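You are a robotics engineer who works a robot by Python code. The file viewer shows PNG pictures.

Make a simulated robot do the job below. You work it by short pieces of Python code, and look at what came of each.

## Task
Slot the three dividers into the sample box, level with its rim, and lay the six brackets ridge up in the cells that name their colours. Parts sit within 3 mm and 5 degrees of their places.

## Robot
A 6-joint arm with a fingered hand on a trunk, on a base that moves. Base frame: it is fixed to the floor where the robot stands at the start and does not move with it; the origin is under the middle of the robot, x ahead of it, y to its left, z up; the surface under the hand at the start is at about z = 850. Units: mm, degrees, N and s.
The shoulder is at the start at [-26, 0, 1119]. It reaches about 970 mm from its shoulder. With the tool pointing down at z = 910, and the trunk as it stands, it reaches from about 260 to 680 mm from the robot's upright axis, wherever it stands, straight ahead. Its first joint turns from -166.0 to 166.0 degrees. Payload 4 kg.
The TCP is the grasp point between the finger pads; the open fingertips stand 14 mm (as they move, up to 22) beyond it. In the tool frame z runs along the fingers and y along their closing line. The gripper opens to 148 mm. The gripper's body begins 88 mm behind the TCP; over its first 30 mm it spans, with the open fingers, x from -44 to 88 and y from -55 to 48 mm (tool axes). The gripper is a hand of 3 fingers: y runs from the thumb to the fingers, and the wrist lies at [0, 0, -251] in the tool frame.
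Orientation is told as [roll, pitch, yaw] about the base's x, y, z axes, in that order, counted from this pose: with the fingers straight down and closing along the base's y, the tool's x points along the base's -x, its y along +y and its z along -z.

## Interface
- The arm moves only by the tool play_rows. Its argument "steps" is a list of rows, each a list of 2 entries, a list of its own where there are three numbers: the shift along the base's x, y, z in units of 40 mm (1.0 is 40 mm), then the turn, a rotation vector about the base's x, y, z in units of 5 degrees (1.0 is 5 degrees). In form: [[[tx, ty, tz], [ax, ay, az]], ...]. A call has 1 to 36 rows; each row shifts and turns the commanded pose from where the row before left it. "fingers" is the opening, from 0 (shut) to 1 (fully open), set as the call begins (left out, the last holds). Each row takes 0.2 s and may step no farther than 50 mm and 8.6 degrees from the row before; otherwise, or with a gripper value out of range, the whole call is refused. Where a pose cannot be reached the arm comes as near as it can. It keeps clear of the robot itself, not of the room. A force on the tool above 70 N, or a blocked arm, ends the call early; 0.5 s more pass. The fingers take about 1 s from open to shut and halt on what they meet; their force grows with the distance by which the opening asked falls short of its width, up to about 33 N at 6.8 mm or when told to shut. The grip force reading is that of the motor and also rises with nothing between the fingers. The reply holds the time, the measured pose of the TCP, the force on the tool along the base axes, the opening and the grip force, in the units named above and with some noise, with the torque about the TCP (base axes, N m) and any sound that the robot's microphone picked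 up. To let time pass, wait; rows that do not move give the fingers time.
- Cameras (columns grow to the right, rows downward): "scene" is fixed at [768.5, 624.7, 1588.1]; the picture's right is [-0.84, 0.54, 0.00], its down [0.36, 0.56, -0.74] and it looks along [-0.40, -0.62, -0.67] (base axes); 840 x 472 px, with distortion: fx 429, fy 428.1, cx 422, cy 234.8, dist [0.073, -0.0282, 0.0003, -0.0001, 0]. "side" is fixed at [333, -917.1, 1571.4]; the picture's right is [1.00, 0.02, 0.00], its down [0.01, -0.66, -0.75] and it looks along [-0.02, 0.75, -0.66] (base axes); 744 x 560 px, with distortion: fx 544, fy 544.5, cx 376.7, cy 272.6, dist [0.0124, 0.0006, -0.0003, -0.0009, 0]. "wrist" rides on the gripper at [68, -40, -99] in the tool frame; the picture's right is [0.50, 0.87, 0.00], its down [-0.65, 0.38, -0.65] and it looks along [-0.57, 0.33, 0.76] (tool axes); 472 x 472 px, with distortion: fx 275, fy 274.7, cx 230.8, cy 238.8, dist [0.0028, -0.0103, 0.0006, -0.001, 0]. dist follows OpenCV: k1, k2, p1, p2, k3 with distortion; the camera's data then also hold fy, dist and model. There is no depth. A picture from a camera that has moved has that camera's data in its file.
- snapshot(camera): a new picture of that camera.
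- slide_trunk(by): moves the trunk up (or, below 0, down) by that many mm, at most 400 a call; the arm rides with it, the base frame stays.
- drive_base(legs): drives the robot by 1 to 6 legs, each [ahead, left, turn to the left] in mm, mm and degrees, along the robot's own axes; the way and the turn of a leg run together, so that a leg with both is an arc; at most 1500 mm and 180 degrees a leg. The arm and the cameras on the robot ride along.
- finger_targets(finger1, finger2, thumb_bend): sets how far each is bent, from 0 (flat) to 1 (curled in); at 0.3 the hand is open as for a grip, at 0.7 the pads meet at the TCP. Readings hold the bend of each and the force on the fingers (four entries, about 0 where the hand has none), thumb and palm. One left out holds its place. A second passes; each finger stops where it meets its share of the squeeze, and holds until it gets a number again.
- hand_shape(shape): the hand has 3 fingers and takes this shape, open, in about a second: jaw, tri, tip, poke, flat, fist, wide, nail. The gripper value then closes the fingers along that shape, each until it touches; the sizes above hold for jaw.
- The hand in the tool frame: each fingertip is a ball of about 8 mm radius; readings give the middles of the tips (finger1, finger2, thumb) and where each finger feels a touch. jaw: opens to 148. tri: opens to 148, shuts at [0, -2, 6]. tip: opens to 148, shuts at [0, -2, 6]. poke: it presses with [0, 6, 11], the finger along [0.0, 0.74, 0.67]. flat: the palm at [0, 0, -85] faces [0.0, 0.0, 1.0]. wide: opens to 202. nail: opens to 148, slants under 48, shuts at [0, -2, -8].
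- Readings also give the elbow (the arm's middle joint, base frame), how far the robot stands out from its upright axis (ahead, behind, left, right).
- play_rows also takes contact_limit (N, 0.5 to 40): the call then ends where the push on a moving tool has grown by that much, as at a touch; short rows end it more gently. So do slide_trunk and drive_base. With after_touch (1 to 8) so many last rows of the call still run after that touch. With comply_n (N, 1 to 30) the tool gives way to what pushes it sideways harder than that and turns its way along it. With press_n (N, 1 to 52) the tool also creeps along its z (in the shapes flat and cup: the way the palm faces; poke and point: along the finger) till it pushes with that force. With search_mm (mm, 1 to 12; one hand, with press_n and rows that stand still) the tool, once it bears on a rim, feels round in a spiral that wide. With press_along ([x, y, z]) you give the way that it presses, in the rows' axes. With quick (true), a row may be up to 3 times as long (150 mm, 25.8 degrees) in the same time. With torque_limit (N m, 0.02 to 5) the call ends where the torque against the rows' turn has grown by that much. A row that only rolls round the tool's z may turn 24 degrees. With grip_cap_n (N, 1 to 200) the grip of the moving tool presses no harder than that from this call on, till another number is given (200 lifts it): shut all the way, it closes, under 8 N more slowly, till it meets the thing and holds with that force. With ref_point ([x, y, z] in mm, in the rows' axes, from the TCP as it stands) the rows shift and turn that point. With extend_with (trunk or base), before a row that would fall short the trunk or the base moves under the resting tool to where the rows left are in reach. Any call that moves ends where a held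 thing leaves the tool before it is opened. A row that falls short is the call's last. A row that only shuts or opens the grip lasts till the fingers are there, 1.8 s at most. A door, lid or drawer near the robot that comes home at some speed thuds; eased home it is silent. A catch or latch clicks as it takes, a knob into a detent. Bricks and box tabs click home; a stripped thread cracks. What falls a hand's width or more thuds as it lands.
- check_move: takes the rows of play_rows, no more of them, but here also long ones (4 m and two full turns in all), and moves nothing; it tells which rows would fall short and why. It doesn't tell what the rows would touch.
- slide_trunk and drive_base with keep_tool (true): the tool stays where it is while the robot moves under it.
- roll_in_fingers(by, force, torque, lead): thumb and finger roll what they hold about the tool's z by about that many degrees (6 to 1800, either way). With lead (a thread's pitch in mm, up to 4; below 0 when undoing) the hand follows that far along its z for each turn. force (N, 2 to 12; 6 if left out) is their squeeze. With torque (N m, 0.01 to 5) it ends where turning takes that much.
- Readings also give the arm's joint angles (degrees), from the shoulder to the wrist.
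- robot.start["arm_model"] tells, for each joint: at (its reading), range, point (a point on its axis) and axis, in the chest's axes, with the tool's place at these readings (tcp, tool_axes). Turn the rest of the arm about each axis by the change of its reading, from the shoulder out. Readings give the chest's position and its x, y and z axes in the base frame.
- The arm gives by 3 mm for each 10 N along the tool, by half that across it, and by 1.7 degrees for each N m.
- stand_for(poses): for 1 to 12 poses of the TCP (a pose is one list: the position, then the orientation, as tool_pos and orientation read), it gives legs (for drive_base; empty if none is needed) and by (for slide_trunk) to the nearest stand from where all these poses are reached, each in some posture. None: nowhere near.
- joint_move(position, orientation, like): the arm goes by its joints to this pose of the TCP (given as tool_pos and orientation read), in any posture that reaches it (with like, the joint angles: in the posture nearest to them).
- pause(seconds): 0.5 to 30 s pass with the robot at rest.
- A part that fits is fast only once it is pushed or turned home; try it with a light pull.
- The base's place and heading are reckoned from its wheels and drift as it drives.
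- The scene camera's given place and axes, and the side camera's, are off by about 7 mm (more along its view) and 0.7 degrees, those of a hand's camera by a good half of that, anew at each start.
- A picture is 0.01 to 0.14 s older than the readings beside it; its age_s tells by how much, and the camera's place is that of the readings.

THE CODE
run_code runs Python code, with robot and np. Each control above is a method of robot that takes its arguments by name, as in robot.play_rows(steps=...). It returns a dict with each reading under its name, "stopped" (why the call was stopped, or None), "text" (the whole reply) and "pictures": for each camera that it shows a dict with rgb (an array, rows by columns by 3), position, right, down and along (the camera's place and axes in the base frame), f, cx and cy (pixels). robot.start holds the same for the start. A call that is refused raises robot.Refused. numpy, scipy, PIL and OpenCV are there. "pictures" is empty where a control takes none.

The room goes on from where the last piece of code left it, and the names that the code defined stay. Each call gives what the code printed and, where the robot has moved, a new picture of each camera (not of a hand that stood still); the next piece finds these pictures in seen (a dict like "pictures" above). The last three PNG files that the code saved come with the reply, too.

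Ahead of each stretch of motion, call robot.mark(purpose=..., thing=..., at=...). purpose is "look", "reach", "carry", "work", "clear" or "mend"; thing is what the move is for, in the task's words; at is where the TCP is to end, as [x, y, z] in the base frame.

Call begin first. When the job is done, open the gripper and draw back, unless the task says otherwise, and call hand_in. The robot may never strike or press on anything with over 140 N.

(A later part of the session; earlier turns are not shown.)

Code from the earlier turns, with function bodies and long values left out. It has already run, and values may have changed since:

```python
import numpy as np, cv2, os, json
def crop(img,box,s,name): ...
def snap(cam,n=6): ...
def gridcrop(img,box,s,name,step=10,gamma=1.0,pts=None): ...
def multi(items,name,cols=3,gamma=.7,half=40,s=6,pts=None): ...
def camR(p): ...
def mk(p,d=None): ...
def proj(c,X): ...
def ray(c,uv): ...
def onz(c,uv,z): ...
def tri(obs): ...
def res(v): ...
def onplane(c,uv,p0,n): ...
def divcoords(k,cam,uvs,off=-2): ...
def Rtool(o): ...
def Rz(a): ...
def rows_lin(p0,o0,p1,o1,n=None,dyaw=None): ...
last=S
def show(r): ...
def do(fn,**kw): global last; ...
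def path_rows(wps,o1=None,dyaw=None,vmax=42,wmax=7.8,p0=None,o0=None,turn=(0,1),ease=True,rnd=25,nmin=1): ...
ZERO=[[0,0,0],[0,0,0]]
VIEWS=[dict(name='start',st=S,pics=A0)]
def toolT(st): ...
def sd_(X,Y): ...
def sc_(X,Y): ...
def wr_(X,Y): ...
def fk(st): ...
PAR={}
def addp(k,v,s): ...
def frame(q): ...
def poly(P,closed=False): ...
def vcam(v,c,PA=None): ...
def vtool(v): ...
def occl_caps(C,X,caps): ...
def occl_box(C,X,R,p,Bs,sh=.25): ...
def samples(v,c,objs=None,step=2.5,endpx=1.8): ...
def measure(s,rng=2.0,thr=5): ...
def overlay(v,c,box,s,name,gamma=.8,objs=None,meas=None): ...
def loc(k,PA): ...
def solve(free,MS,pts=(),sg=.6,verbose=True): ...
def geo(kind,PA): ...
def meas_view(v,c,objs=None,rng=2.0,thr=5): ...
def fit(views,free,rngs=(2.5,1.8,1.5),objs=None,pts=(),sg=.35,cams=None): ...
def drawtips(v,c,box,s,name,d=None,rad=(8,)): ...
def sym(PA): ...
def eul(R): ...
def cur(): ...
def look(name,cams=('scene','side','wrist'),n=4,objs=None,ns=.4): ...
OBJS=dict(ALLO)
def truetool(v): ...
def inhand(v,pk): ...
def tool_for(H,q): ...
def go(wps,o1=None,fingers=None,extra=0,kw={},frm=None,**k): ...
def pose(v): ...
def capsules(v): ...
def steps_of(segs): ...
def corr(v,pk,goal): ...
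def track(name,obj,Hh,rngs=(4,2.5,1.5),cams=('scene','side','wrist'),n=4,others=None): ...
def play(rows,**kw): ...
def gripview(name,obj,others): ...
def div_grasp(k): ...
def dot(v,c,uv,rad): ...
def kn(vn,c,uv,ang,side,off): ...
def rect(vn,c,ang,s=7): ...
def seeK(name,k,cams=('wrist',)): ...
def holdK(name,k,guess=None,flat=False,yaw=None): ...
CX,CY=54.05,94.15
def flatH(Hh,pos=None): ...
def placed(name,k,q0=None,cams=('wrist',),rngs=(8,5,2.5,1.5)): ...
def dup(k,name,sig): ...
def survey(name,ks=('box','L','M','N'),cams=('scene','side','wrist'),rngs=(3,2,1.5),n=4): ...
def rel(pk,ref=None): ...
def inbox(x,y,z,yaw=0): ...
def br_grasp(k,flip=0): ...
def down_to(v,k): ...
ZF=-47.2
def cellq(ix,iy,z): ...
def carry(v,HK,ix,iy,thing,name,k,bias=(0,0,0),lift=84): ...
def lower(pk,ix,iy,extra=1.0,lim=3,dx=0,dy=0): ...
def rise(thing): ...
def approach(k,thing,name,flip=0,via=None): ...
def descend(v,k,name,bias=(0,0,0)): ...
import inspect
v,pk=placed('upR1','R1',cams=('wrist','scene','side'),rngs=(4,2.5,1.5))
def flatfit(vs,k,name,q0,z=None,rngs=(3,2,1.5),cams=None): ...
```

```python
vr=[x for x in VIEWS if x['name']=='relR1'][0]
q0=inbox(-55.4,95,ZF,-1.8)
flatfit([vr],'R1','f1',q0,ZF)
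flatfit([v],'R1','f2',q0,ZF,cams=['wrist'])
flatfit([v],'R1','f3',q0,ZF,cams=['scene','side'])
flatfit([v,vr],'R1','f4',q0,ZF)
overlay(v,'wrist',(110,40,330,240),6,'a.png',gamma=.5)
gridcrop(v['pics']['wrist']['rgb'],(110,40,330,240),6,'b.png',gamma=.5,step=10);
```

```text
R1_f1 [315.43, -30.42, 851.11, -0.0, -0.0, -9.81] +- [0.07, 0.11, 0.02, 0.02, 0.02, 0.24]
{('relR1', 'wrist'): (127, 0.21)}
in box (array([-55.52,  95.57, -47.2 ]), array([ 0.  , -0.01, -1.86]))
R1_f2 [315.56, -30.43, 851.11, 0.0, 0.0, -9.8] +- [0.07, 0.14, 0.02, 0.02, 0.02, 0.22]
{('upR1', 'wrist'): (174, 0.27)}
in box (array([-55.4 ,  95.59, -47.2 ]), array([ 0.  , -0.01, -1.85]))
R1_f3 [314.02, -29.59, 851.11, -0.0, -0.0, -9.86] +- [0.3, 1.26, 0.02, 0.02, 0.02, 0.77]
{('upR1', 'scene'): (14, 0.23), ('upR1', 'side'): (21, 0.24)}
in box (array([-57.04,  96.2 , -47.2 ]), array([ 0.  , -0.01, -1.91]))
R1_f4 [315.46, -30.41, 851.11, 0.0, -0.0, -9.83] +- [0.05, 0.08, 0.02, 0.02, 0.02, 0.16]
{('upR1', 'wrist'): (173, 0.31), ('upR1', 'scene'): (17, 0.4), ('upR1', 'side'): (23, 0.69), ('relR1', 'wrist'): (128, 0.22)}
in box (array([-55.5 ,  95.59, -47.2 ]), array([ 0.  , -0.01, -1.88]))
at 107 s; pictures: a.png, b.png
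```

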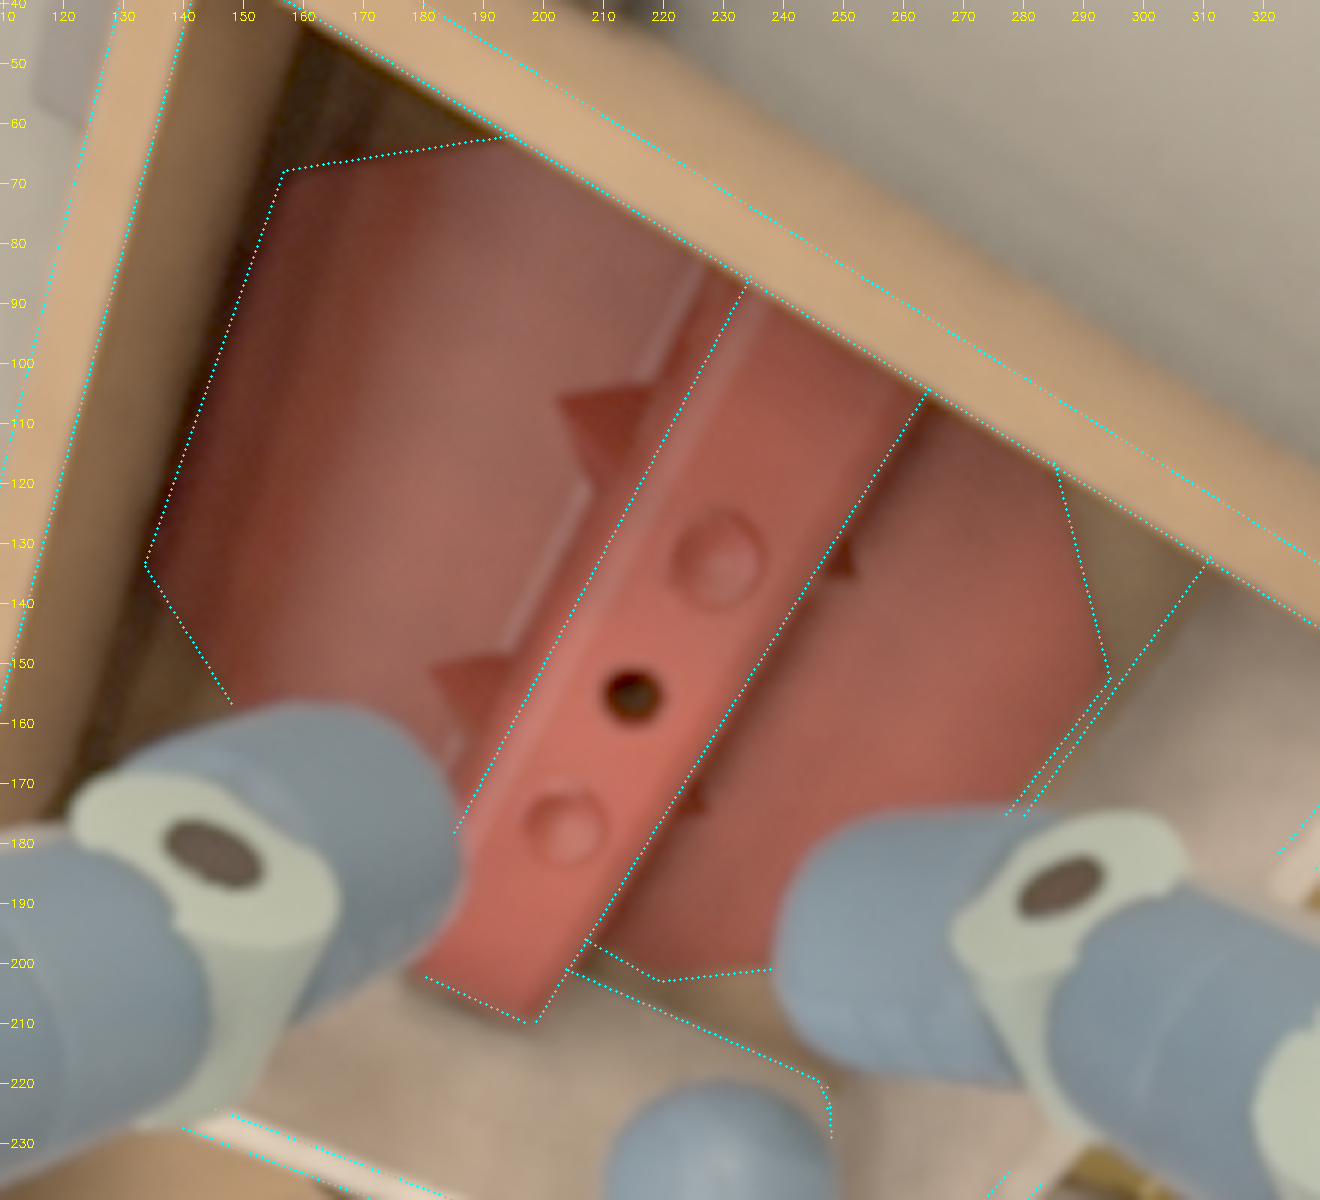

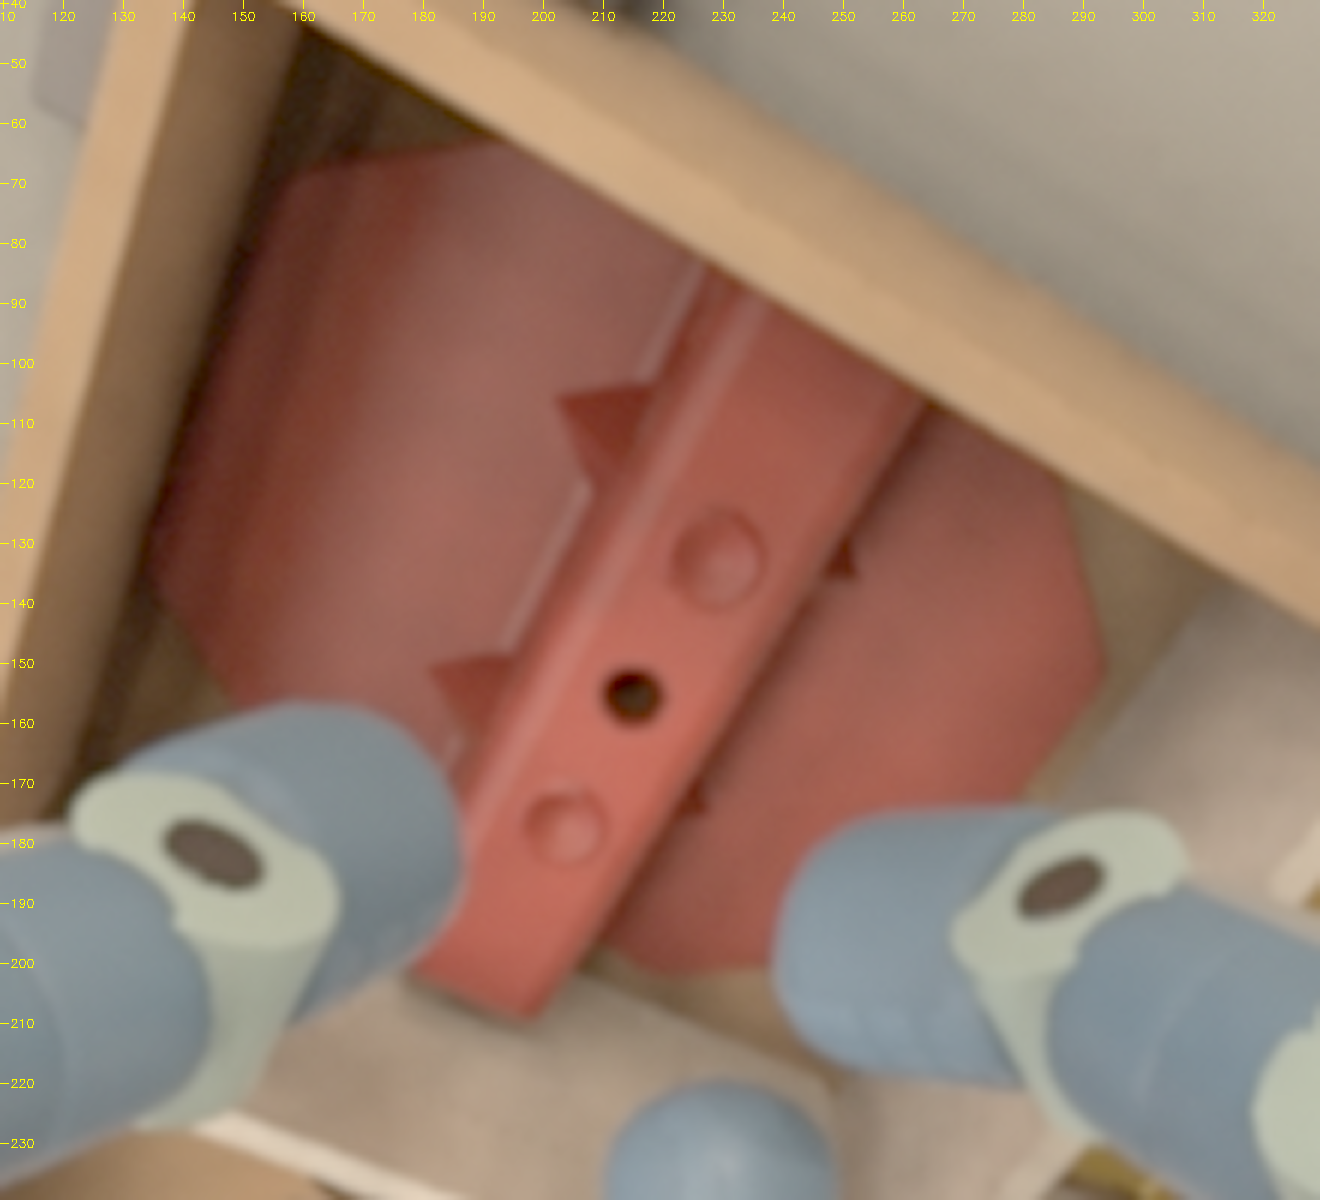

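```python
v=approach('R2','red bracket','apR2')
```

```text
[446.6 268.6 872.3] -80.3
{'stopped': None, 'time_s': 109.8, 'tool_pos': [446.1, 270.5, 890.5], 'orientation': [-0.1, 0.0, -80.0], 'contact_force': [0.1, 0.3, -0.4], 'ft_torque': [-0.01, -0.03, 0.05], 'grip_width': 50.6, 'finger_force': 0.2, 'bend': [0.56, 0.56, 0.56], 'finger forces': [0.0, 0.0, 0.0, 0.0, 0.0, 0.1], 'fingertips': [[28.8, 17.1, 5.5], [-29.2, 17.2, 6.0], [0.0, -34.2, 6.9]], 'joint angles': [-30.2, 35.8, 0.0, 94.6, -5.8, 43.0, 24.2], "joints allow a turn about the tool's z of": [140.0, -190.0], 'robot x, y, heading': [-0.8, -1.6, -0.1], 'chest position': [-56.2, 1.1, 1124.3]}
now [444.69 271.15 890.36] [-1.000e-01 -2.000e-02 -7.999e+01] rows 11
n_apR2 [-0.25, -0.62, -0.1, -0.07, -0.01, -0.02] +- [0.19, 0.2, 0.1, 0.06, 0.06, 0.06]
{('apR2', 'wrist'): (242, 0.25)}
bracket in tool [ -3.3  -10.38  43.15] [[-0.006, 1.0, 0.001], [1.0, 0.006, -0.002], [-0.002, 0.001, -1.0]]
at 110 s; pictures: scene, wrist, side, a.png
```

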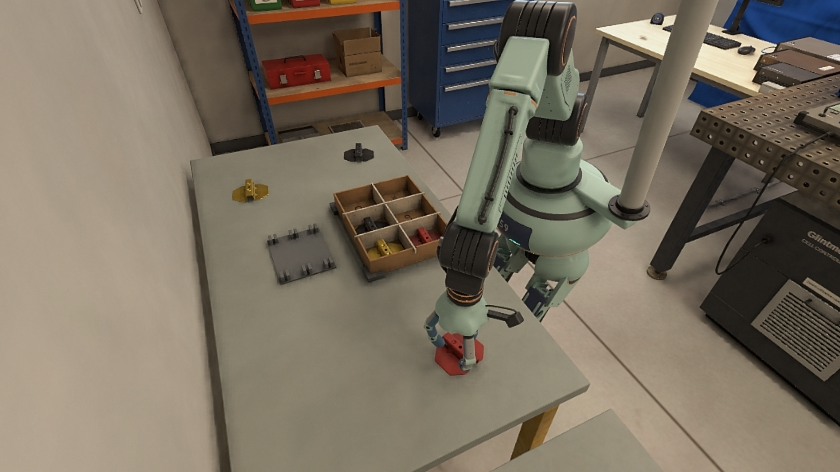

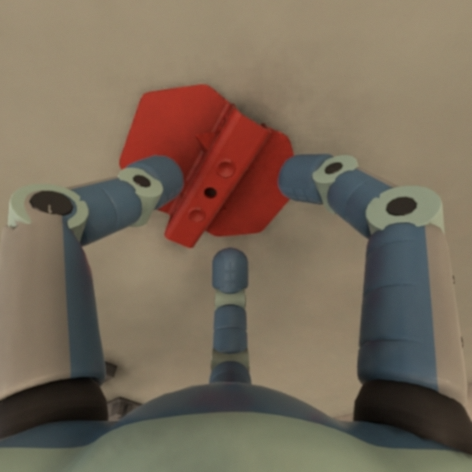

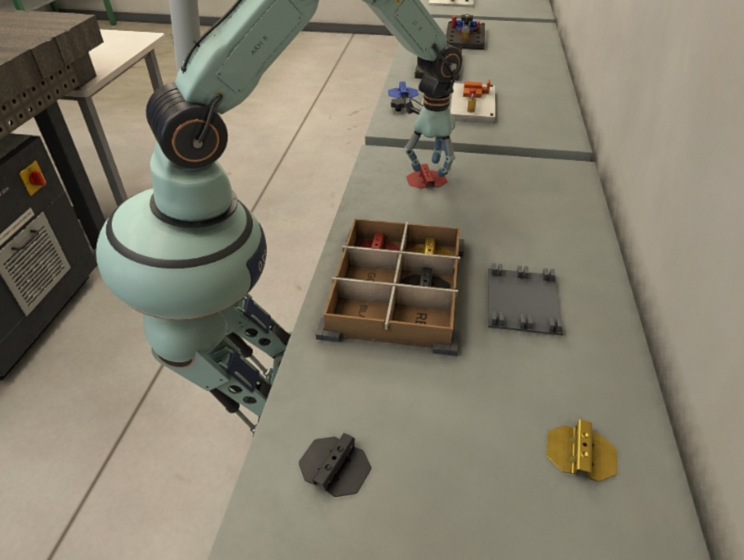

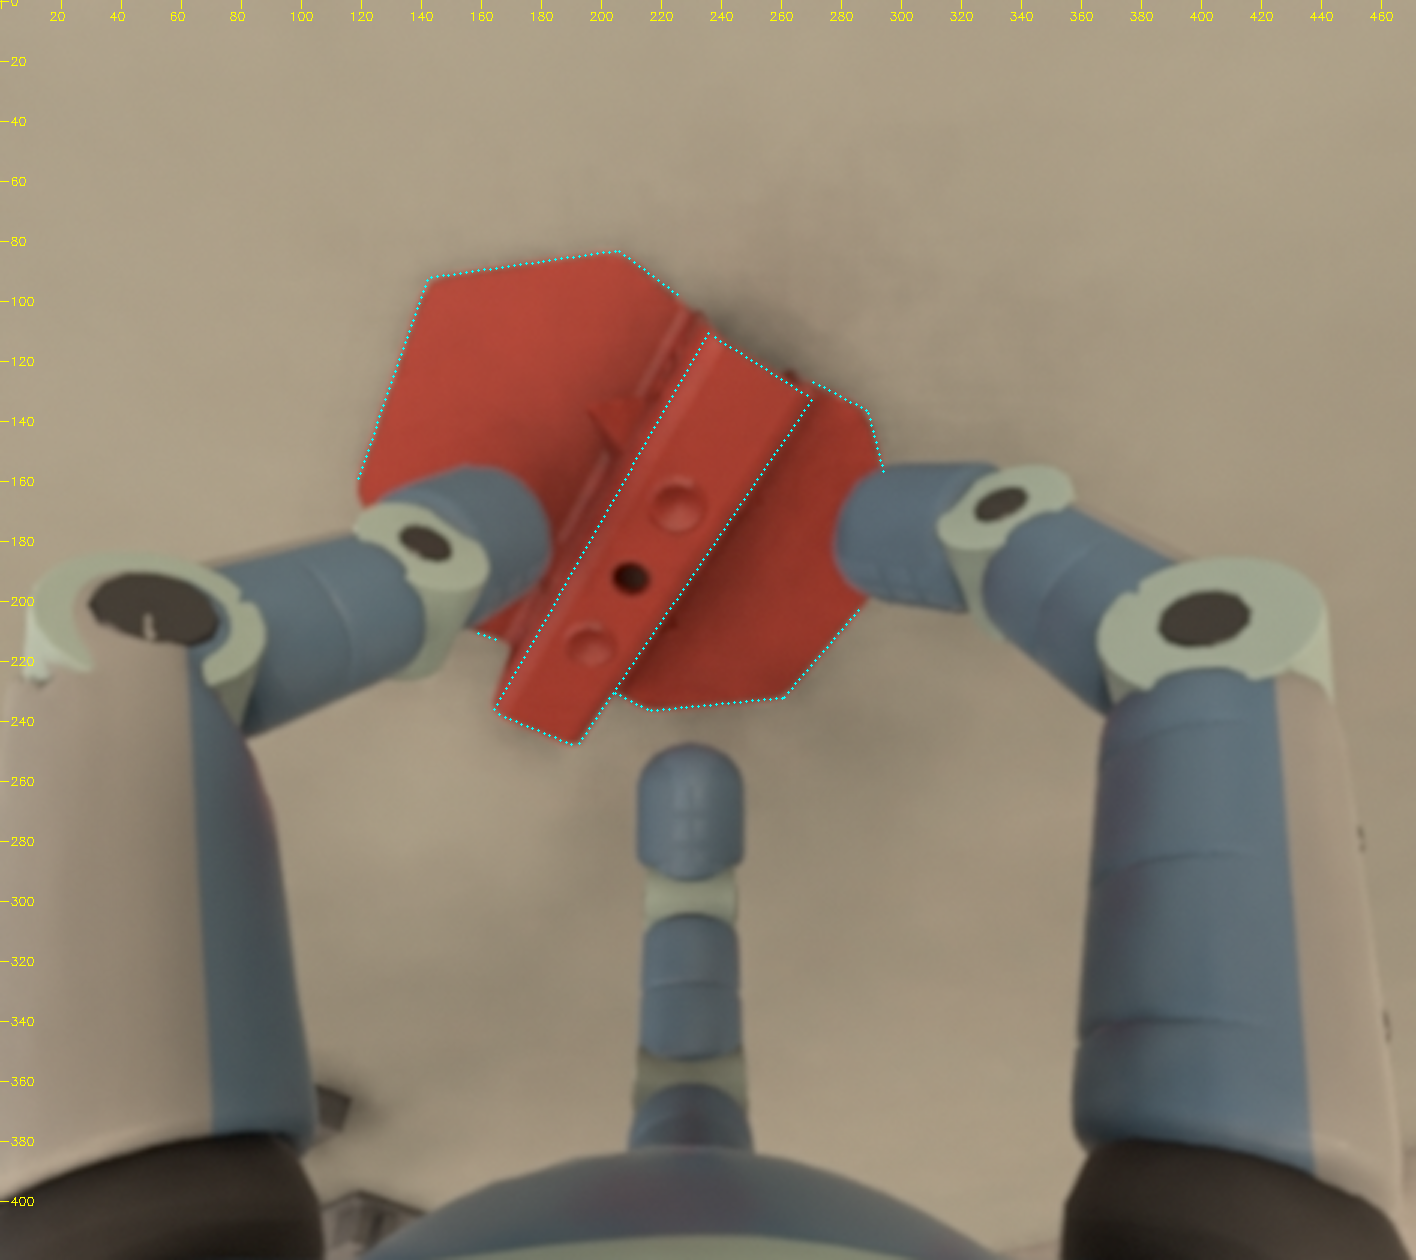

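```python
v=descend(v,'R2','atR2',bias=(-.6,1.1,-.3))
```

```text
shift [  2.53  -2.9  -17.66] turn -0.33
{'stopped': None, 'time_s': 110.9, 'tool_pos': [449.3, 268.6, 872.4], 'orientation': [0.0, 0.1, -80.0], 'contact_force': [-0.6, -0.8, 0.0], 'ft_torque': [0.03, -0.01, 0.06], 'grip_width': 50.6, 'finger_force': 0.0, 'bend': [0.56, 0.56, 0.56], 'finger forces': [0.0, 0.0, 0.1, 0.0, 0.0, 0.0], 'fingertips': [[28.8, 17.1, 5.5], [-29.2, 17.2, 6.0], [0.0, -34.2, 6.9]], 'joint angles': [-29.7, 37.7, 0.0, 94.4, -5.8, 41.1, 23.9], "joints allow a turn about the tool's z of": [140.0, -190.0], 'robot x, y, heading': [-0.8, -1.6, -0.1], 'chest position': [-56.3, 1.0, 1124.3]}
now [446.72 268.42 872.04] [-5.000e-02  2.000e-02 -8.002e+01] rows 3
n_atR2 [0.73, -0.71, -0.17, -0.08, -0.06, -0.02] +- [0.17, 0.18, 0.09, 0.06, 0.06, 0.06]
{('atR2', 'wrist'): (268, 0.34)}
bracket in tool [ -0.93 -12.87  24.8 ] [[-0.006, 1.0, 0.002], [1.0, 0.006, -0.001], [-0.001, 0.002, -1.0]]
at 111 s; pictures: scene, wrist, side
```

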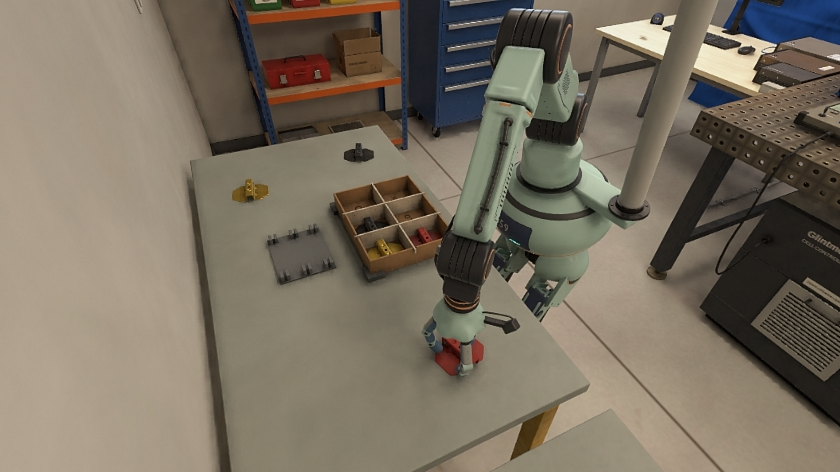

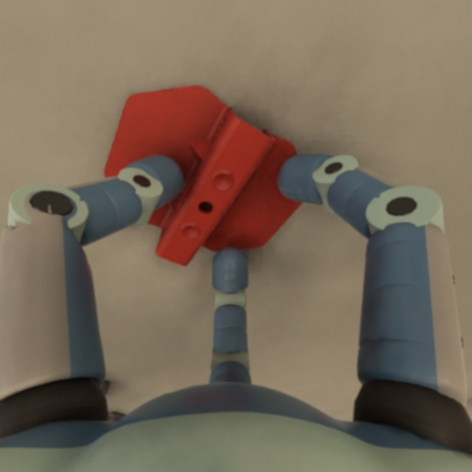

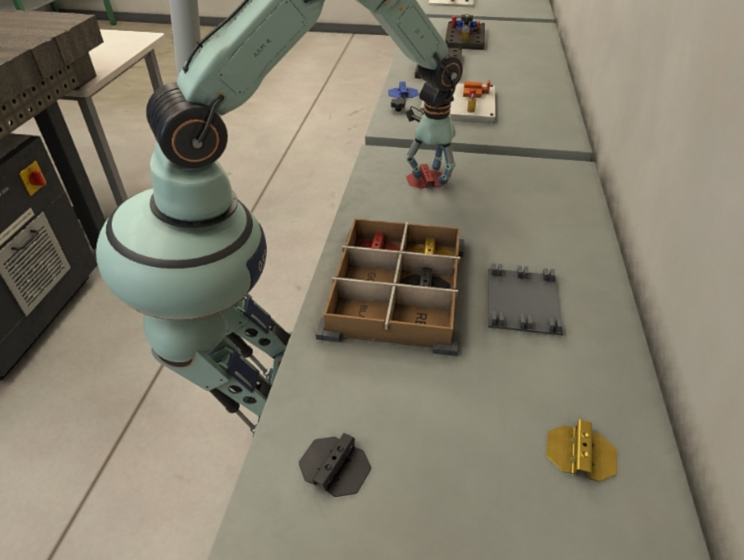

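```python
r=play([ZERO]*2,fingers=0.,grip_cap_n=12)
v,pk,HK=holdK('hR2','R2',[-.7,-12,24.8])
overlay(v,'wrist',(0,0,472,420),3,'a.png')
```

```text
{'stopped': None, 'time_s': 113.0, 'tool_pos': [449.6, 268.6, 872.4], 'orientation': [0.0, 0.1, -80.0], 'contact_force': [0.0, -0.1, 0.4], 'mean force': [-0.09, -0.06, -0.03], 'ft_torque': [-0.04, -0.01, -0.01], 'grip_width': 24.7, 'finger_force': 11.6, 'bend': [0.66, 0.7, 0.58], 'finger forces': [0.0, 1.0, 0.1, 0.0, 0.8, 0.0], 'fingertips': [[12.9, 8.2, 6.6], [-6.2, 4.1, 6.1], [-0.5, -29.7, 5.1]], 'touch': [None, [-5.4, -3.1, 7.3], [0.1, -23.3, 4.9]], 'joint angles': [-29.7, 37.7, 0.0, 94.4, -5.8, 41.1, 23.9], "joints allow a turn about the tool's z of": [140.0, -190.0], 'robot x, y, heading': [-0.8, -1.6, -0.1], 'chest position': [-56.2, 1.0, 1124.3]}
now [446.96 268.43 871.95] [-4.000e-02  2.000e-02 -8.001e+01] rows 2
R2_hR2 [435.17, 263.88, 846.8, -0.85, 0.06, 9.52] +- [0.04, 0.05, 0.1, 0.12, 0.14, 0.1]
{('hR2', 'wrist'): (230, 0.21)}
in hand [ -2.45 -12.38  25.16] [[-0.008, 1.0, 0.015], [1.0, 0.008, 0.001], [0.0, 0.015, -1.0]]
at 113 s; pictures: scene, wrist, side, a.png
```

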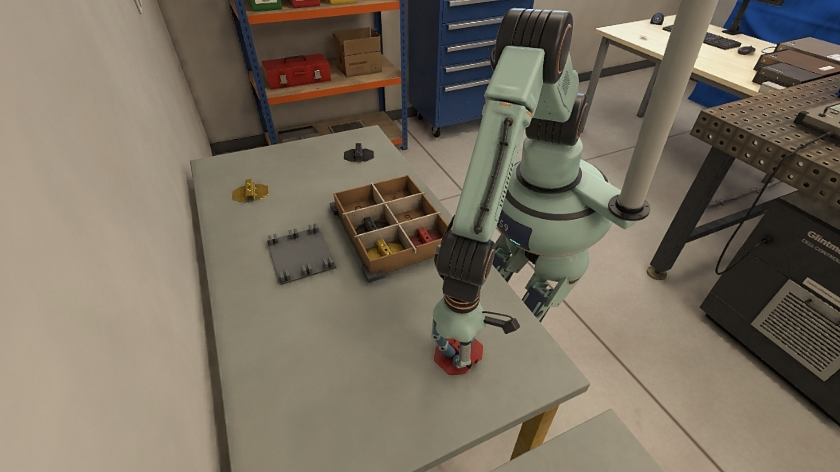

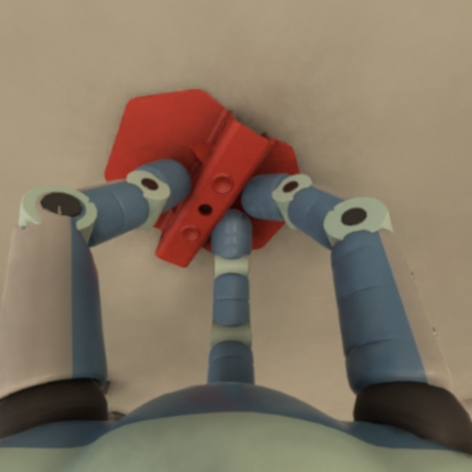

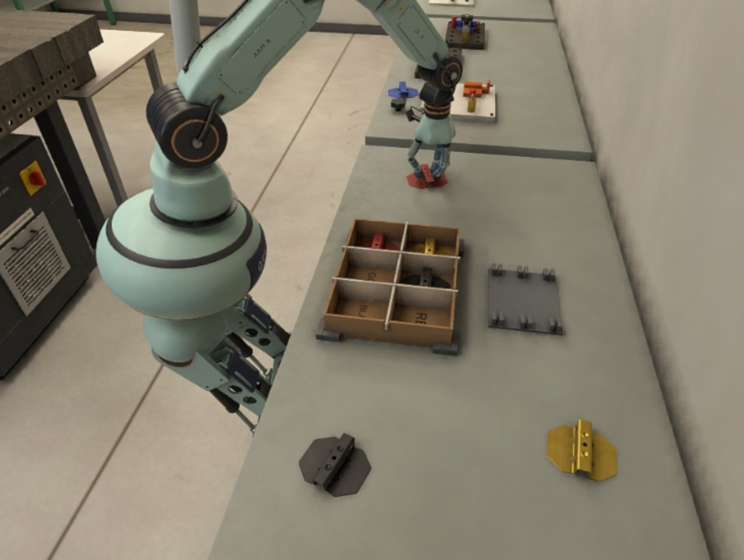

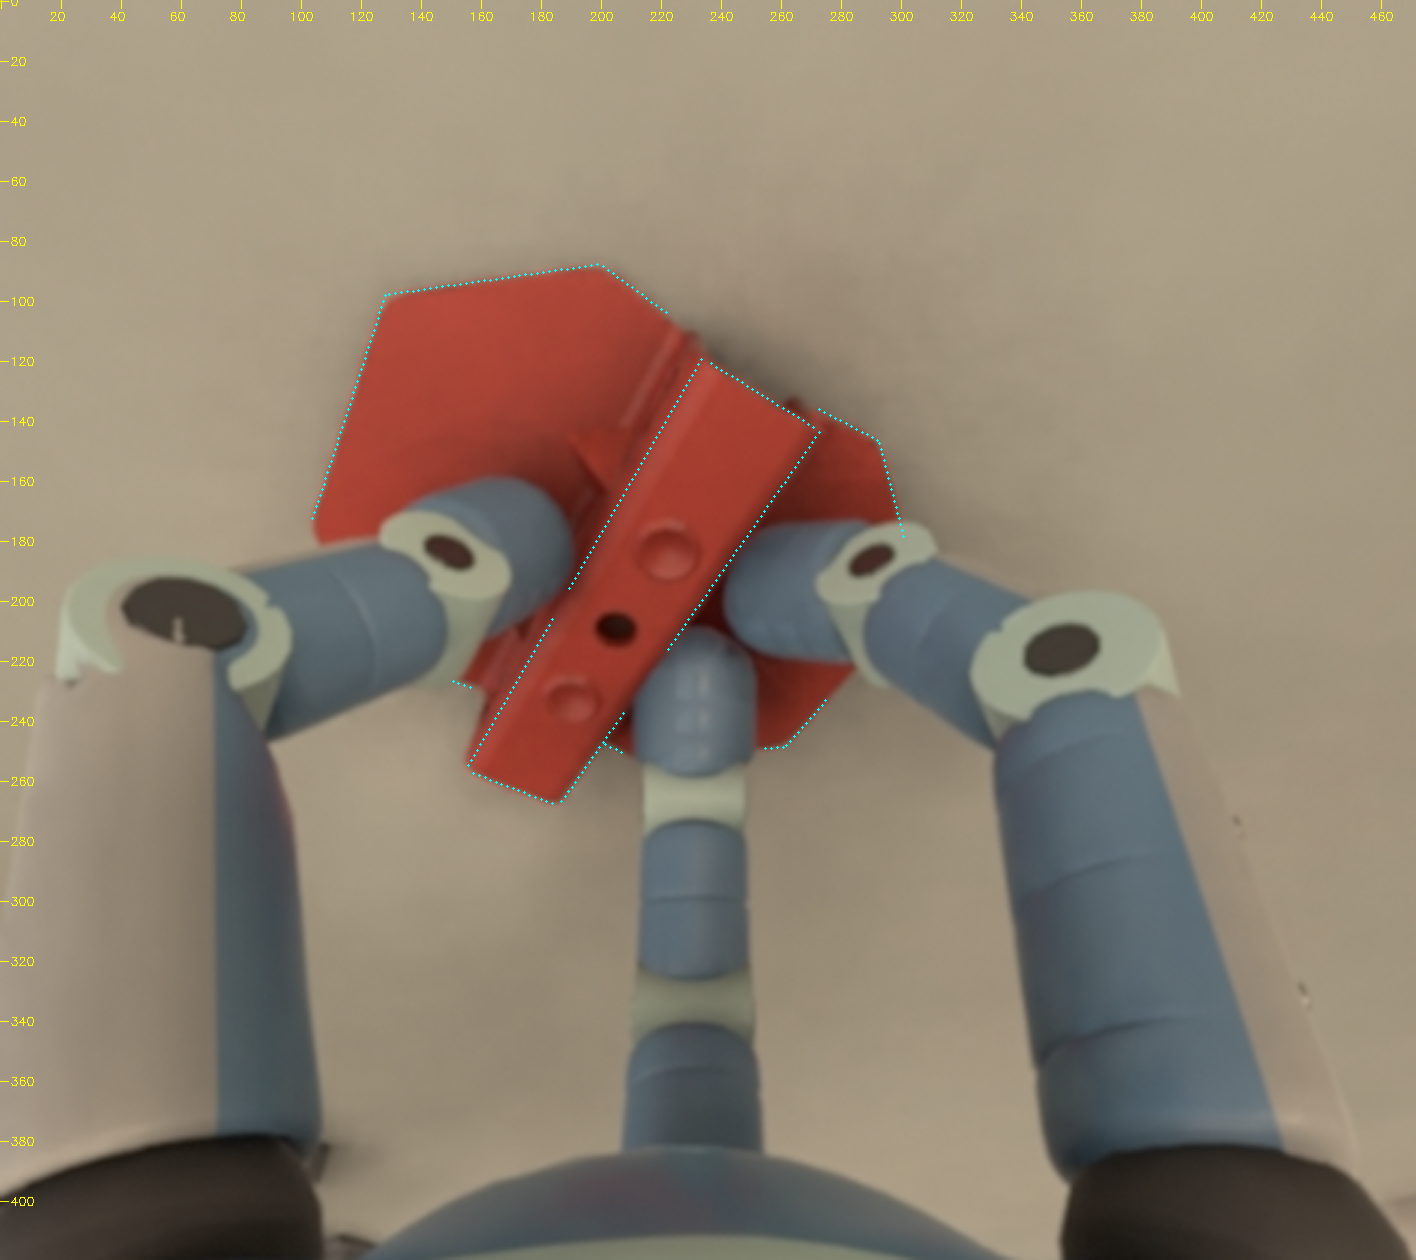

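```python
r=do(robot.pause,seconds=.5)
v,pk,HK=holdK('hR2b','R2',[-2.4,-12.4,25.1])
overlay(v,'wrist',(100,80,340,320),5,'a.png')
```

```text
{'stopped': None, 'time_s': 113.5, 'tool_pos': [449.4, 268.7, 871.9], 'orientation': [0.0, 0.1, -80.0], 'contact_force': [0.4, -0.1, -0.5], 'mean force': [0.22, 0.62, 0.26], 'ft_torque': [0.0, 0.0, 0.01], 'grip_width': 24.6, 'finger_force': 12.0, 'bend': [0.71, 0.72, 0.59], 'finger forces': [0.1, 12.2, 0.0, 0.0, 9.3, 0.1], 'fingertips': [[7.7, 3.9, 2.9], [-2.8, 4.3, 3.5], [0.2, -27.3, 5.6]], 'touch': [None, [-1.0, 2.0, 4.0], [-0.3, -22.2, 5.9]], 'joint angles': [-29.7, 37.8, 0.0, 94.4, -5.8, 41.1, 23.9], 'robot x, y, heading': [-0.8, -1.6, -0.1], 'chest position': [-56.2, 1.0, 1124.2]}
R2_hR2b [435.95, 264.81, 847.68, -0.71, -0.79, 10.58] +- [0.04, 0.05, 0.11, 0.12, 0.16, 0.1]
{('hR2b', 'wrist'): (206, 0.18)}
in hand [ -1.76 -11.32  23.87] [[0.01, 1.0, 0.013], [1.0, -0.01, -0.015], [-0.015, 0.013, -1.0]]
at 113 s; pictures: scene, wrist, side, a.png
```

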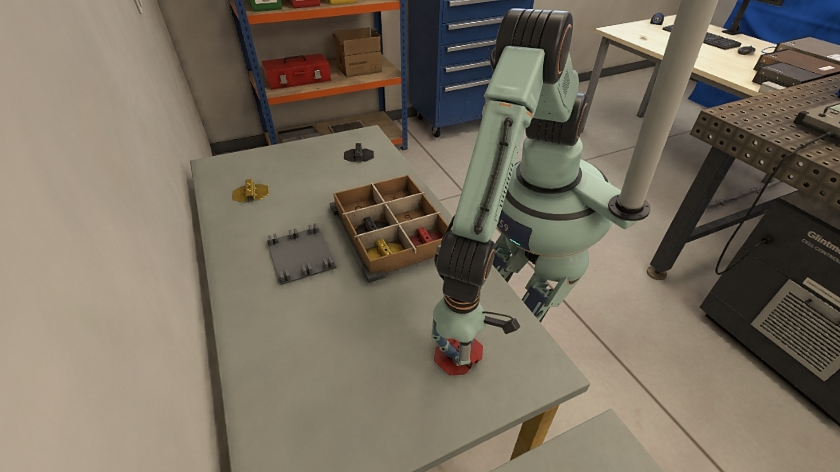

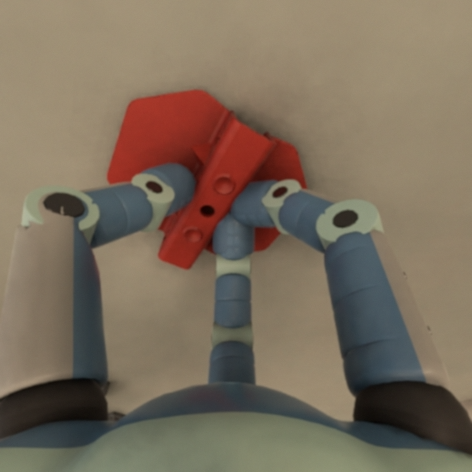

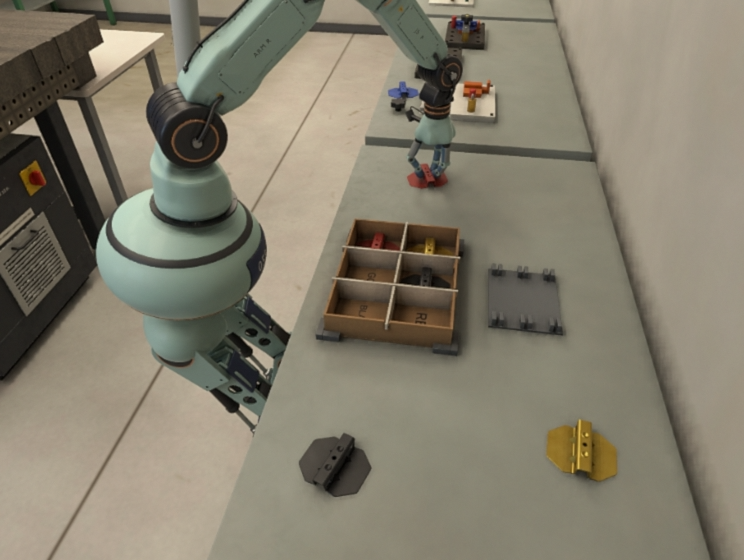

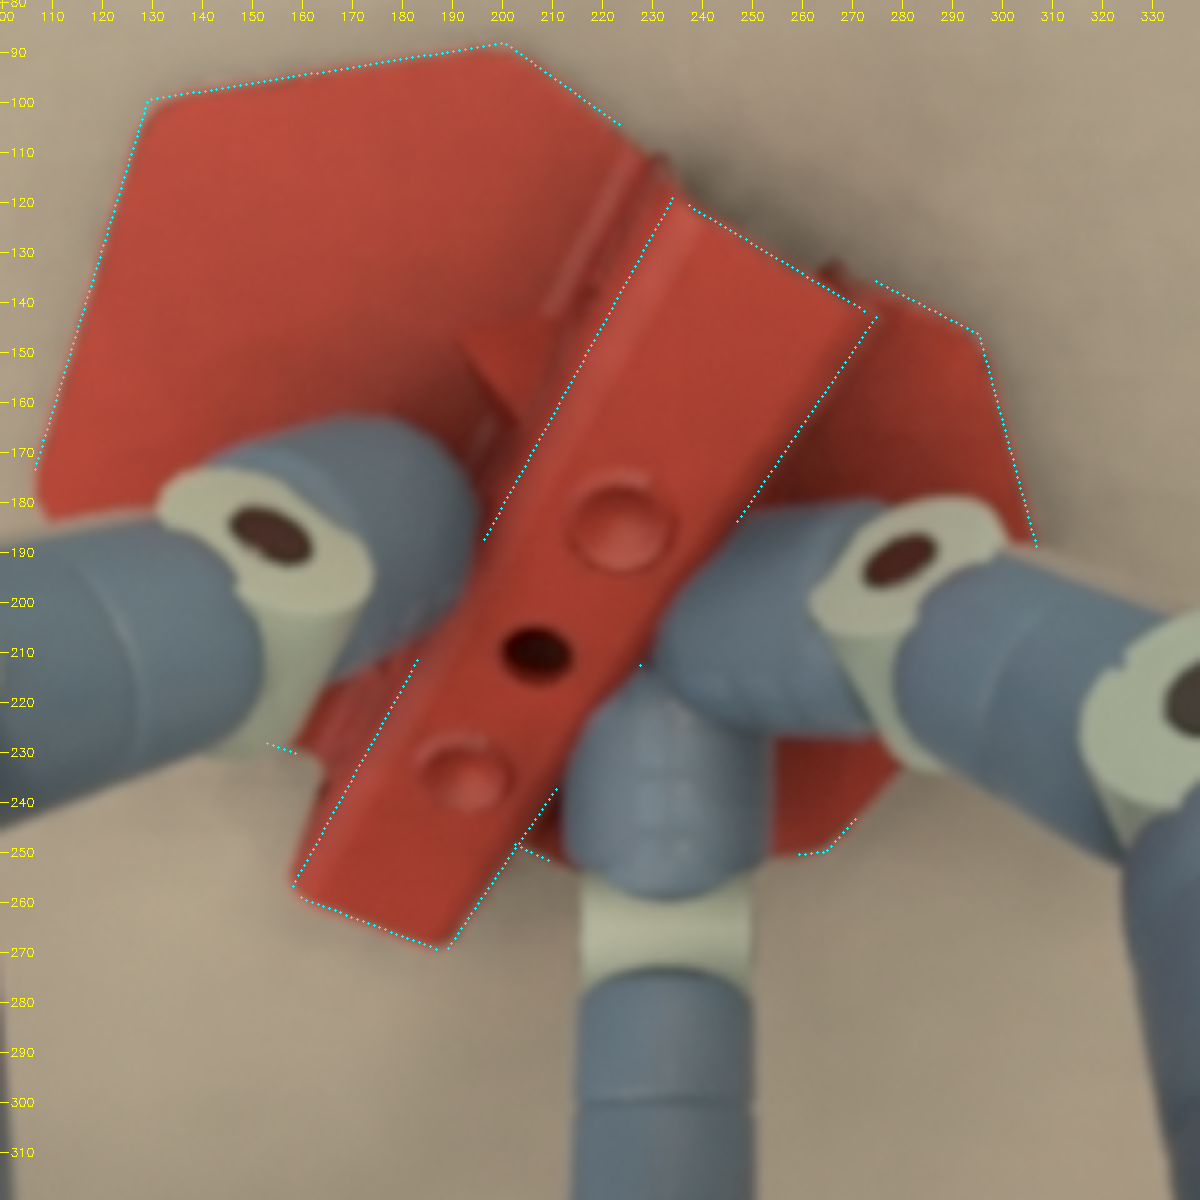

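```python
v,pk,HK2=carry(v,HK,1,-1,'red bracket','ovR2','R2')
```

```text
[ 409.2 -233.4  931.2] [  0.    0.  -98.5]
{'stopped': None, 'time_s': 117.7, 'tool_pos': [410.5, -233.9, 932.8], 'orientation': [-0.1, 0.1, -98.5], 'contact_force': [-1.2, -0.8, -1.6], 'ft_torque': [0.0, -0.02, 0.02], 'grip_width': 24.7, 'finger_force': 11.6, 'bend': [0.71, 0.72, 0.59], 'finger forces': [0.0, 12.7, 0.0, 0.0, 9.0, 0.0], 'fingertips': [[7.7, 3.9, 2.9], [-2.8, 4.3, 3.5], [0.2, -27.3, 5.6]], 'touch': [None, [-0.4, 1.4, 3.8], [0.0, -22.6, 4.3]], 'joint angles': [28.9, 25.9, 0.0, 104.8, 5.7, 42.5, -24.3], "joints allow a turn about the tool's z of": [190.0, -140.0], 'robot x, y, heading': [-0.8, -1.6, -0.1], 'chest position': [-56.2, 1.0, 1124.3]}
now [ 409.98 -234.48  932.68] [-3.000e-02  8.000e-02 -9.856e+01] rows 19
n_ovR2 [0.79, -1.31, 0.17, 0.14, 0.09, -0.02] +- [0.15, 0.09, 0.09, 0.03, 0.04, 0.03]
{('ovR2', 'wrist'): (872, 0.3)}
n_ovR2 [0.51, -1.09, -0.11, 0.08, 0.07, -0.09] +- [0.13, 0.09, 0.08, 0.03, 0.04, 0.03]
R2_ovR2 [398.85, -233.34, 908.5, 0.03, -1.61, -8.02] +- [0.07, 0.06, 0.12, 0.13, 0.14, 0.09]
{('ovR2', 'scene'): (489, 0.18), ('ovR2', 'side'): (705, 0.28), ('ovR2', 'wrist'): (1027, 0.22)}
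rel (array([ 55.14, -93.87,  10.19]), array([ 0.03, -1.61, -0.07]))
in hand [ -1.4  -11.1   23.66] [-0.74  0.75 -0.07]
at 118 s; pictures: scene, wrist, side, a.png
```

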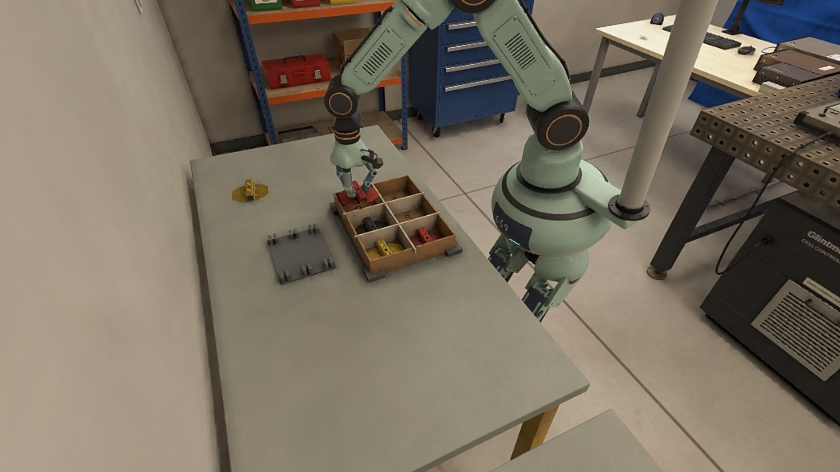

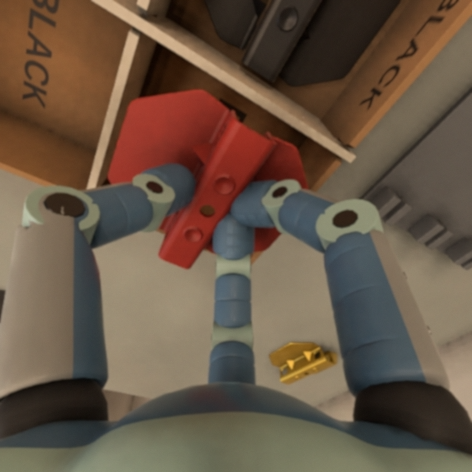

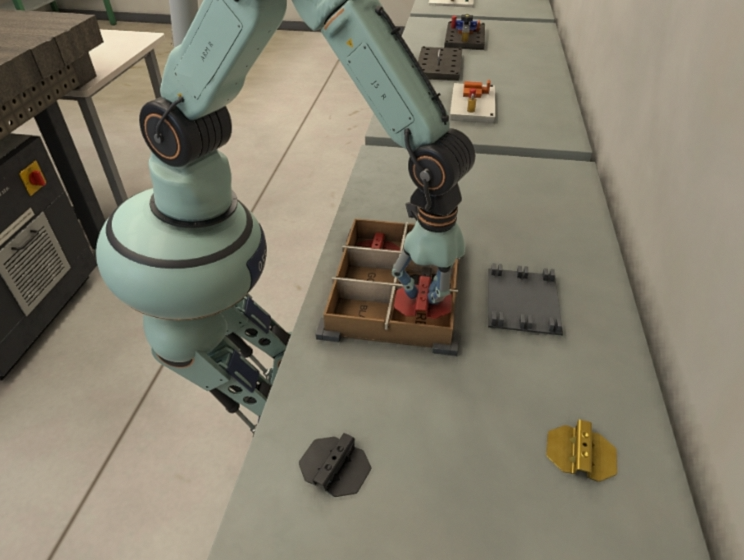

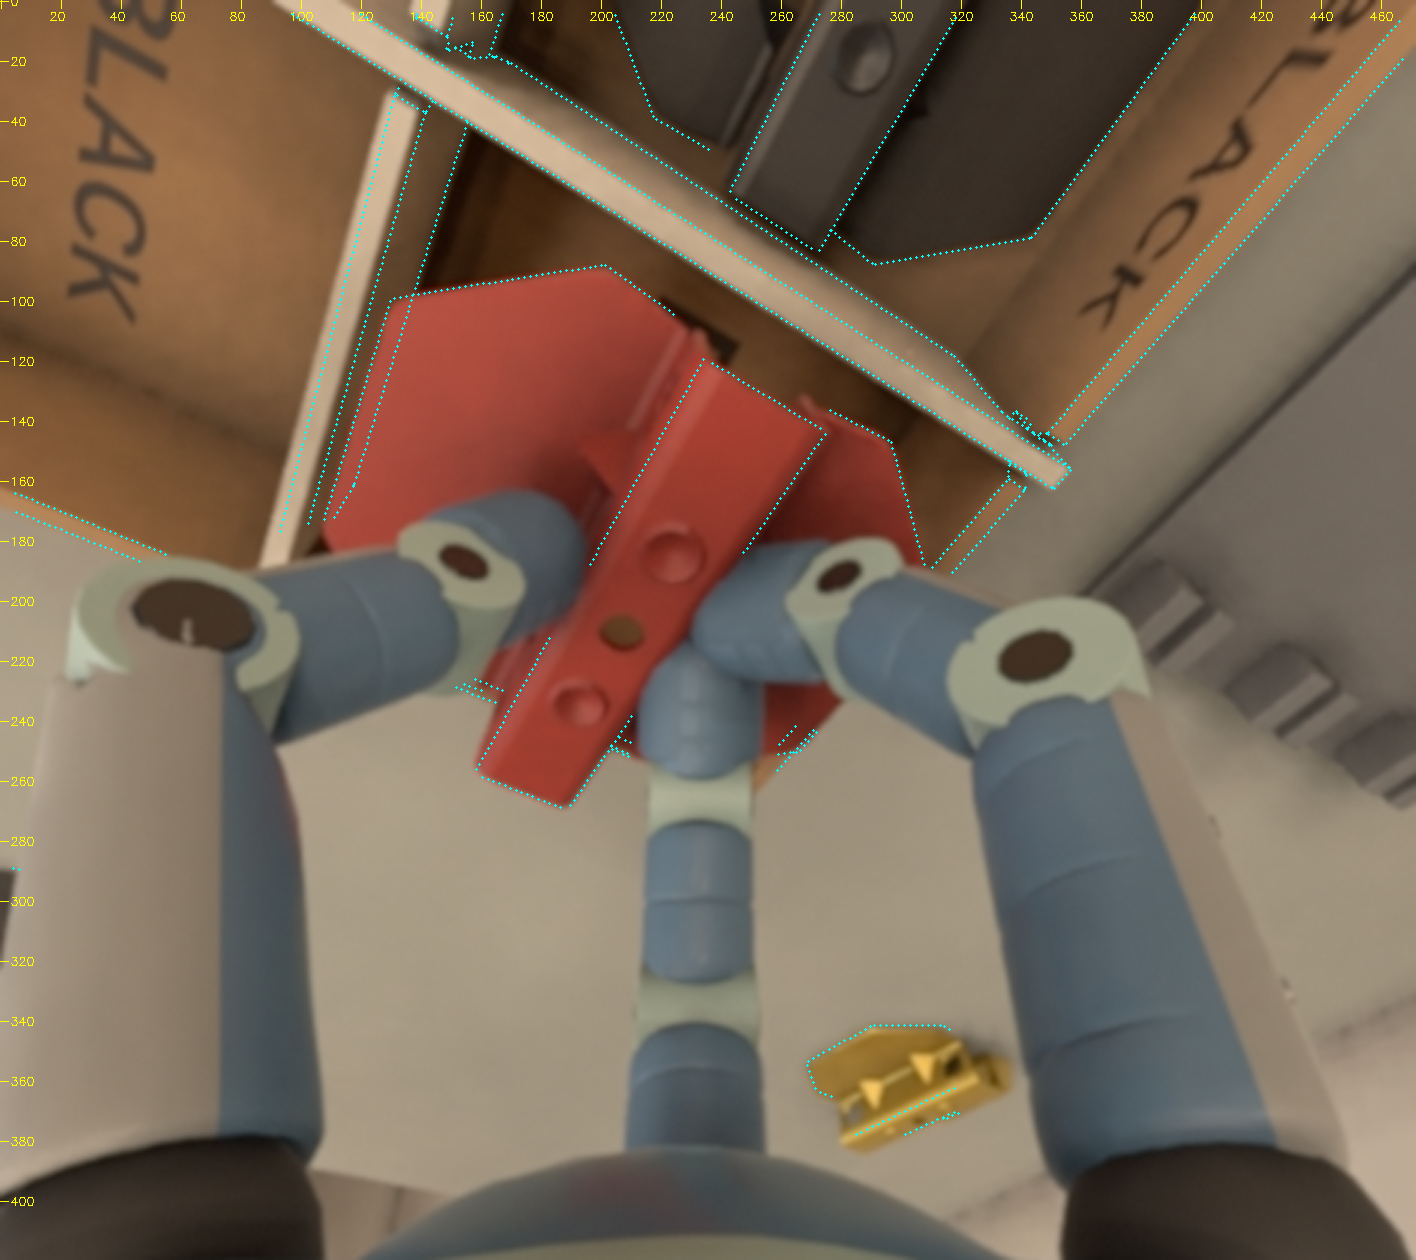

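```python
for k in ['L','M','N']: print(k,rel(OBJS[k]))
S_={'box':[2,2,.05,.02,.02,.5],'L':[2,2,.4,.2,2,.5],'M':[2,2,.4,.2,2,.5],'N':[2,2,.4,.2,2,.5]}
pks=[dup(k,'s5',S_[k]) for k in ['L','M','N']]
vu=[x for x in VIEWS if x['name']=='upR1'][0]
for k,p in zip(['L','M','N'],pks): v['objs'][k]=p; vu['objs'][k]=p
fit([v,vu],pks+['n_ovR2','n_upR1',pk],rngs=(6,4,2.5,1.5))
for k in ['L','M','N','R2']: print(k,rel(OBJS[k]))
overlay(v,'wrist',(0,0,472,300),3,'a.png');
```

```text
L (array([-0.1 ,  0.15, -0.73]), array([0.01, 2.32, 0.23]))
M (array([ -0.8 , -47.52,  -0.1 ]), array([ 0.15,  1.16, 90.15]))
N (array([-1.84, 46.74, -0.11]), array([-0.  , -2.44, 90.06]))
L_s5 [356.77, -132.77, 898.19, 0.07, 0.38, -8.17] +- [0.06, 0.07, 0.12, 0.06, 0.1, 0.03]
M_s5 [349.84, -179.96, 897.97, 0.15, 0.35, 82.17] +- [0.15, 0.08, 0.12, 0.09, 0.09, 0.05]
N_s5 [362.29, -85.87, 898.3, -0.0, -2.14, 82.04] +- [0.34, 0.17, 0.16, 0.12, 0.21, 0.13]
n_ovR2 [0.22, -1.0, 0.18, 0.05, -0.06, -0.07] +- [0.13, 0.09, 0.08, 0.03, 0.04, 0.03]
n_upR1 [-0.82, 0.21, 0.75, -0.0, 0.02, 0.04] +- [0.11, 0.12, 0.06, 0.03, 0.03, 0.03]
R2_ovR2 [398.97, -233.49, 908.36, 0.15, -1.67, -7.91] +- [0.06, 0.07, 0.12, 0.13, 0.14, 0.09]
{('ovR2', 'scene'): (498, 0.18), ('ovR2', 'side'): (701, 0.24), ('ovR2', 'wrist'): (1155, 0.18), ('upR1', 'wrist'): (1251, 0.16), ('upR1', 'scene'): (535, 0.17), ('upR1', 'side'): (933, 0.24)}
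L (array([-0.44, -0.07, -0.12]), array([ 0.07,  0.37, -0.22]))
M (array([ -0.78, -47.77,  -0.34]), array([ 0.15,  0.35, 90.12]))
N (array([-1.460e+00,  4.714e+01, -1.000e-02]), array([-1.000e-02, -2.150e+00,  8.999e+01]))
R2 (array([ 55.28, -93.99,  10.06]), array([ 0.15, -1.68,  0.04]))
at 118 s; pictures: a.png
```

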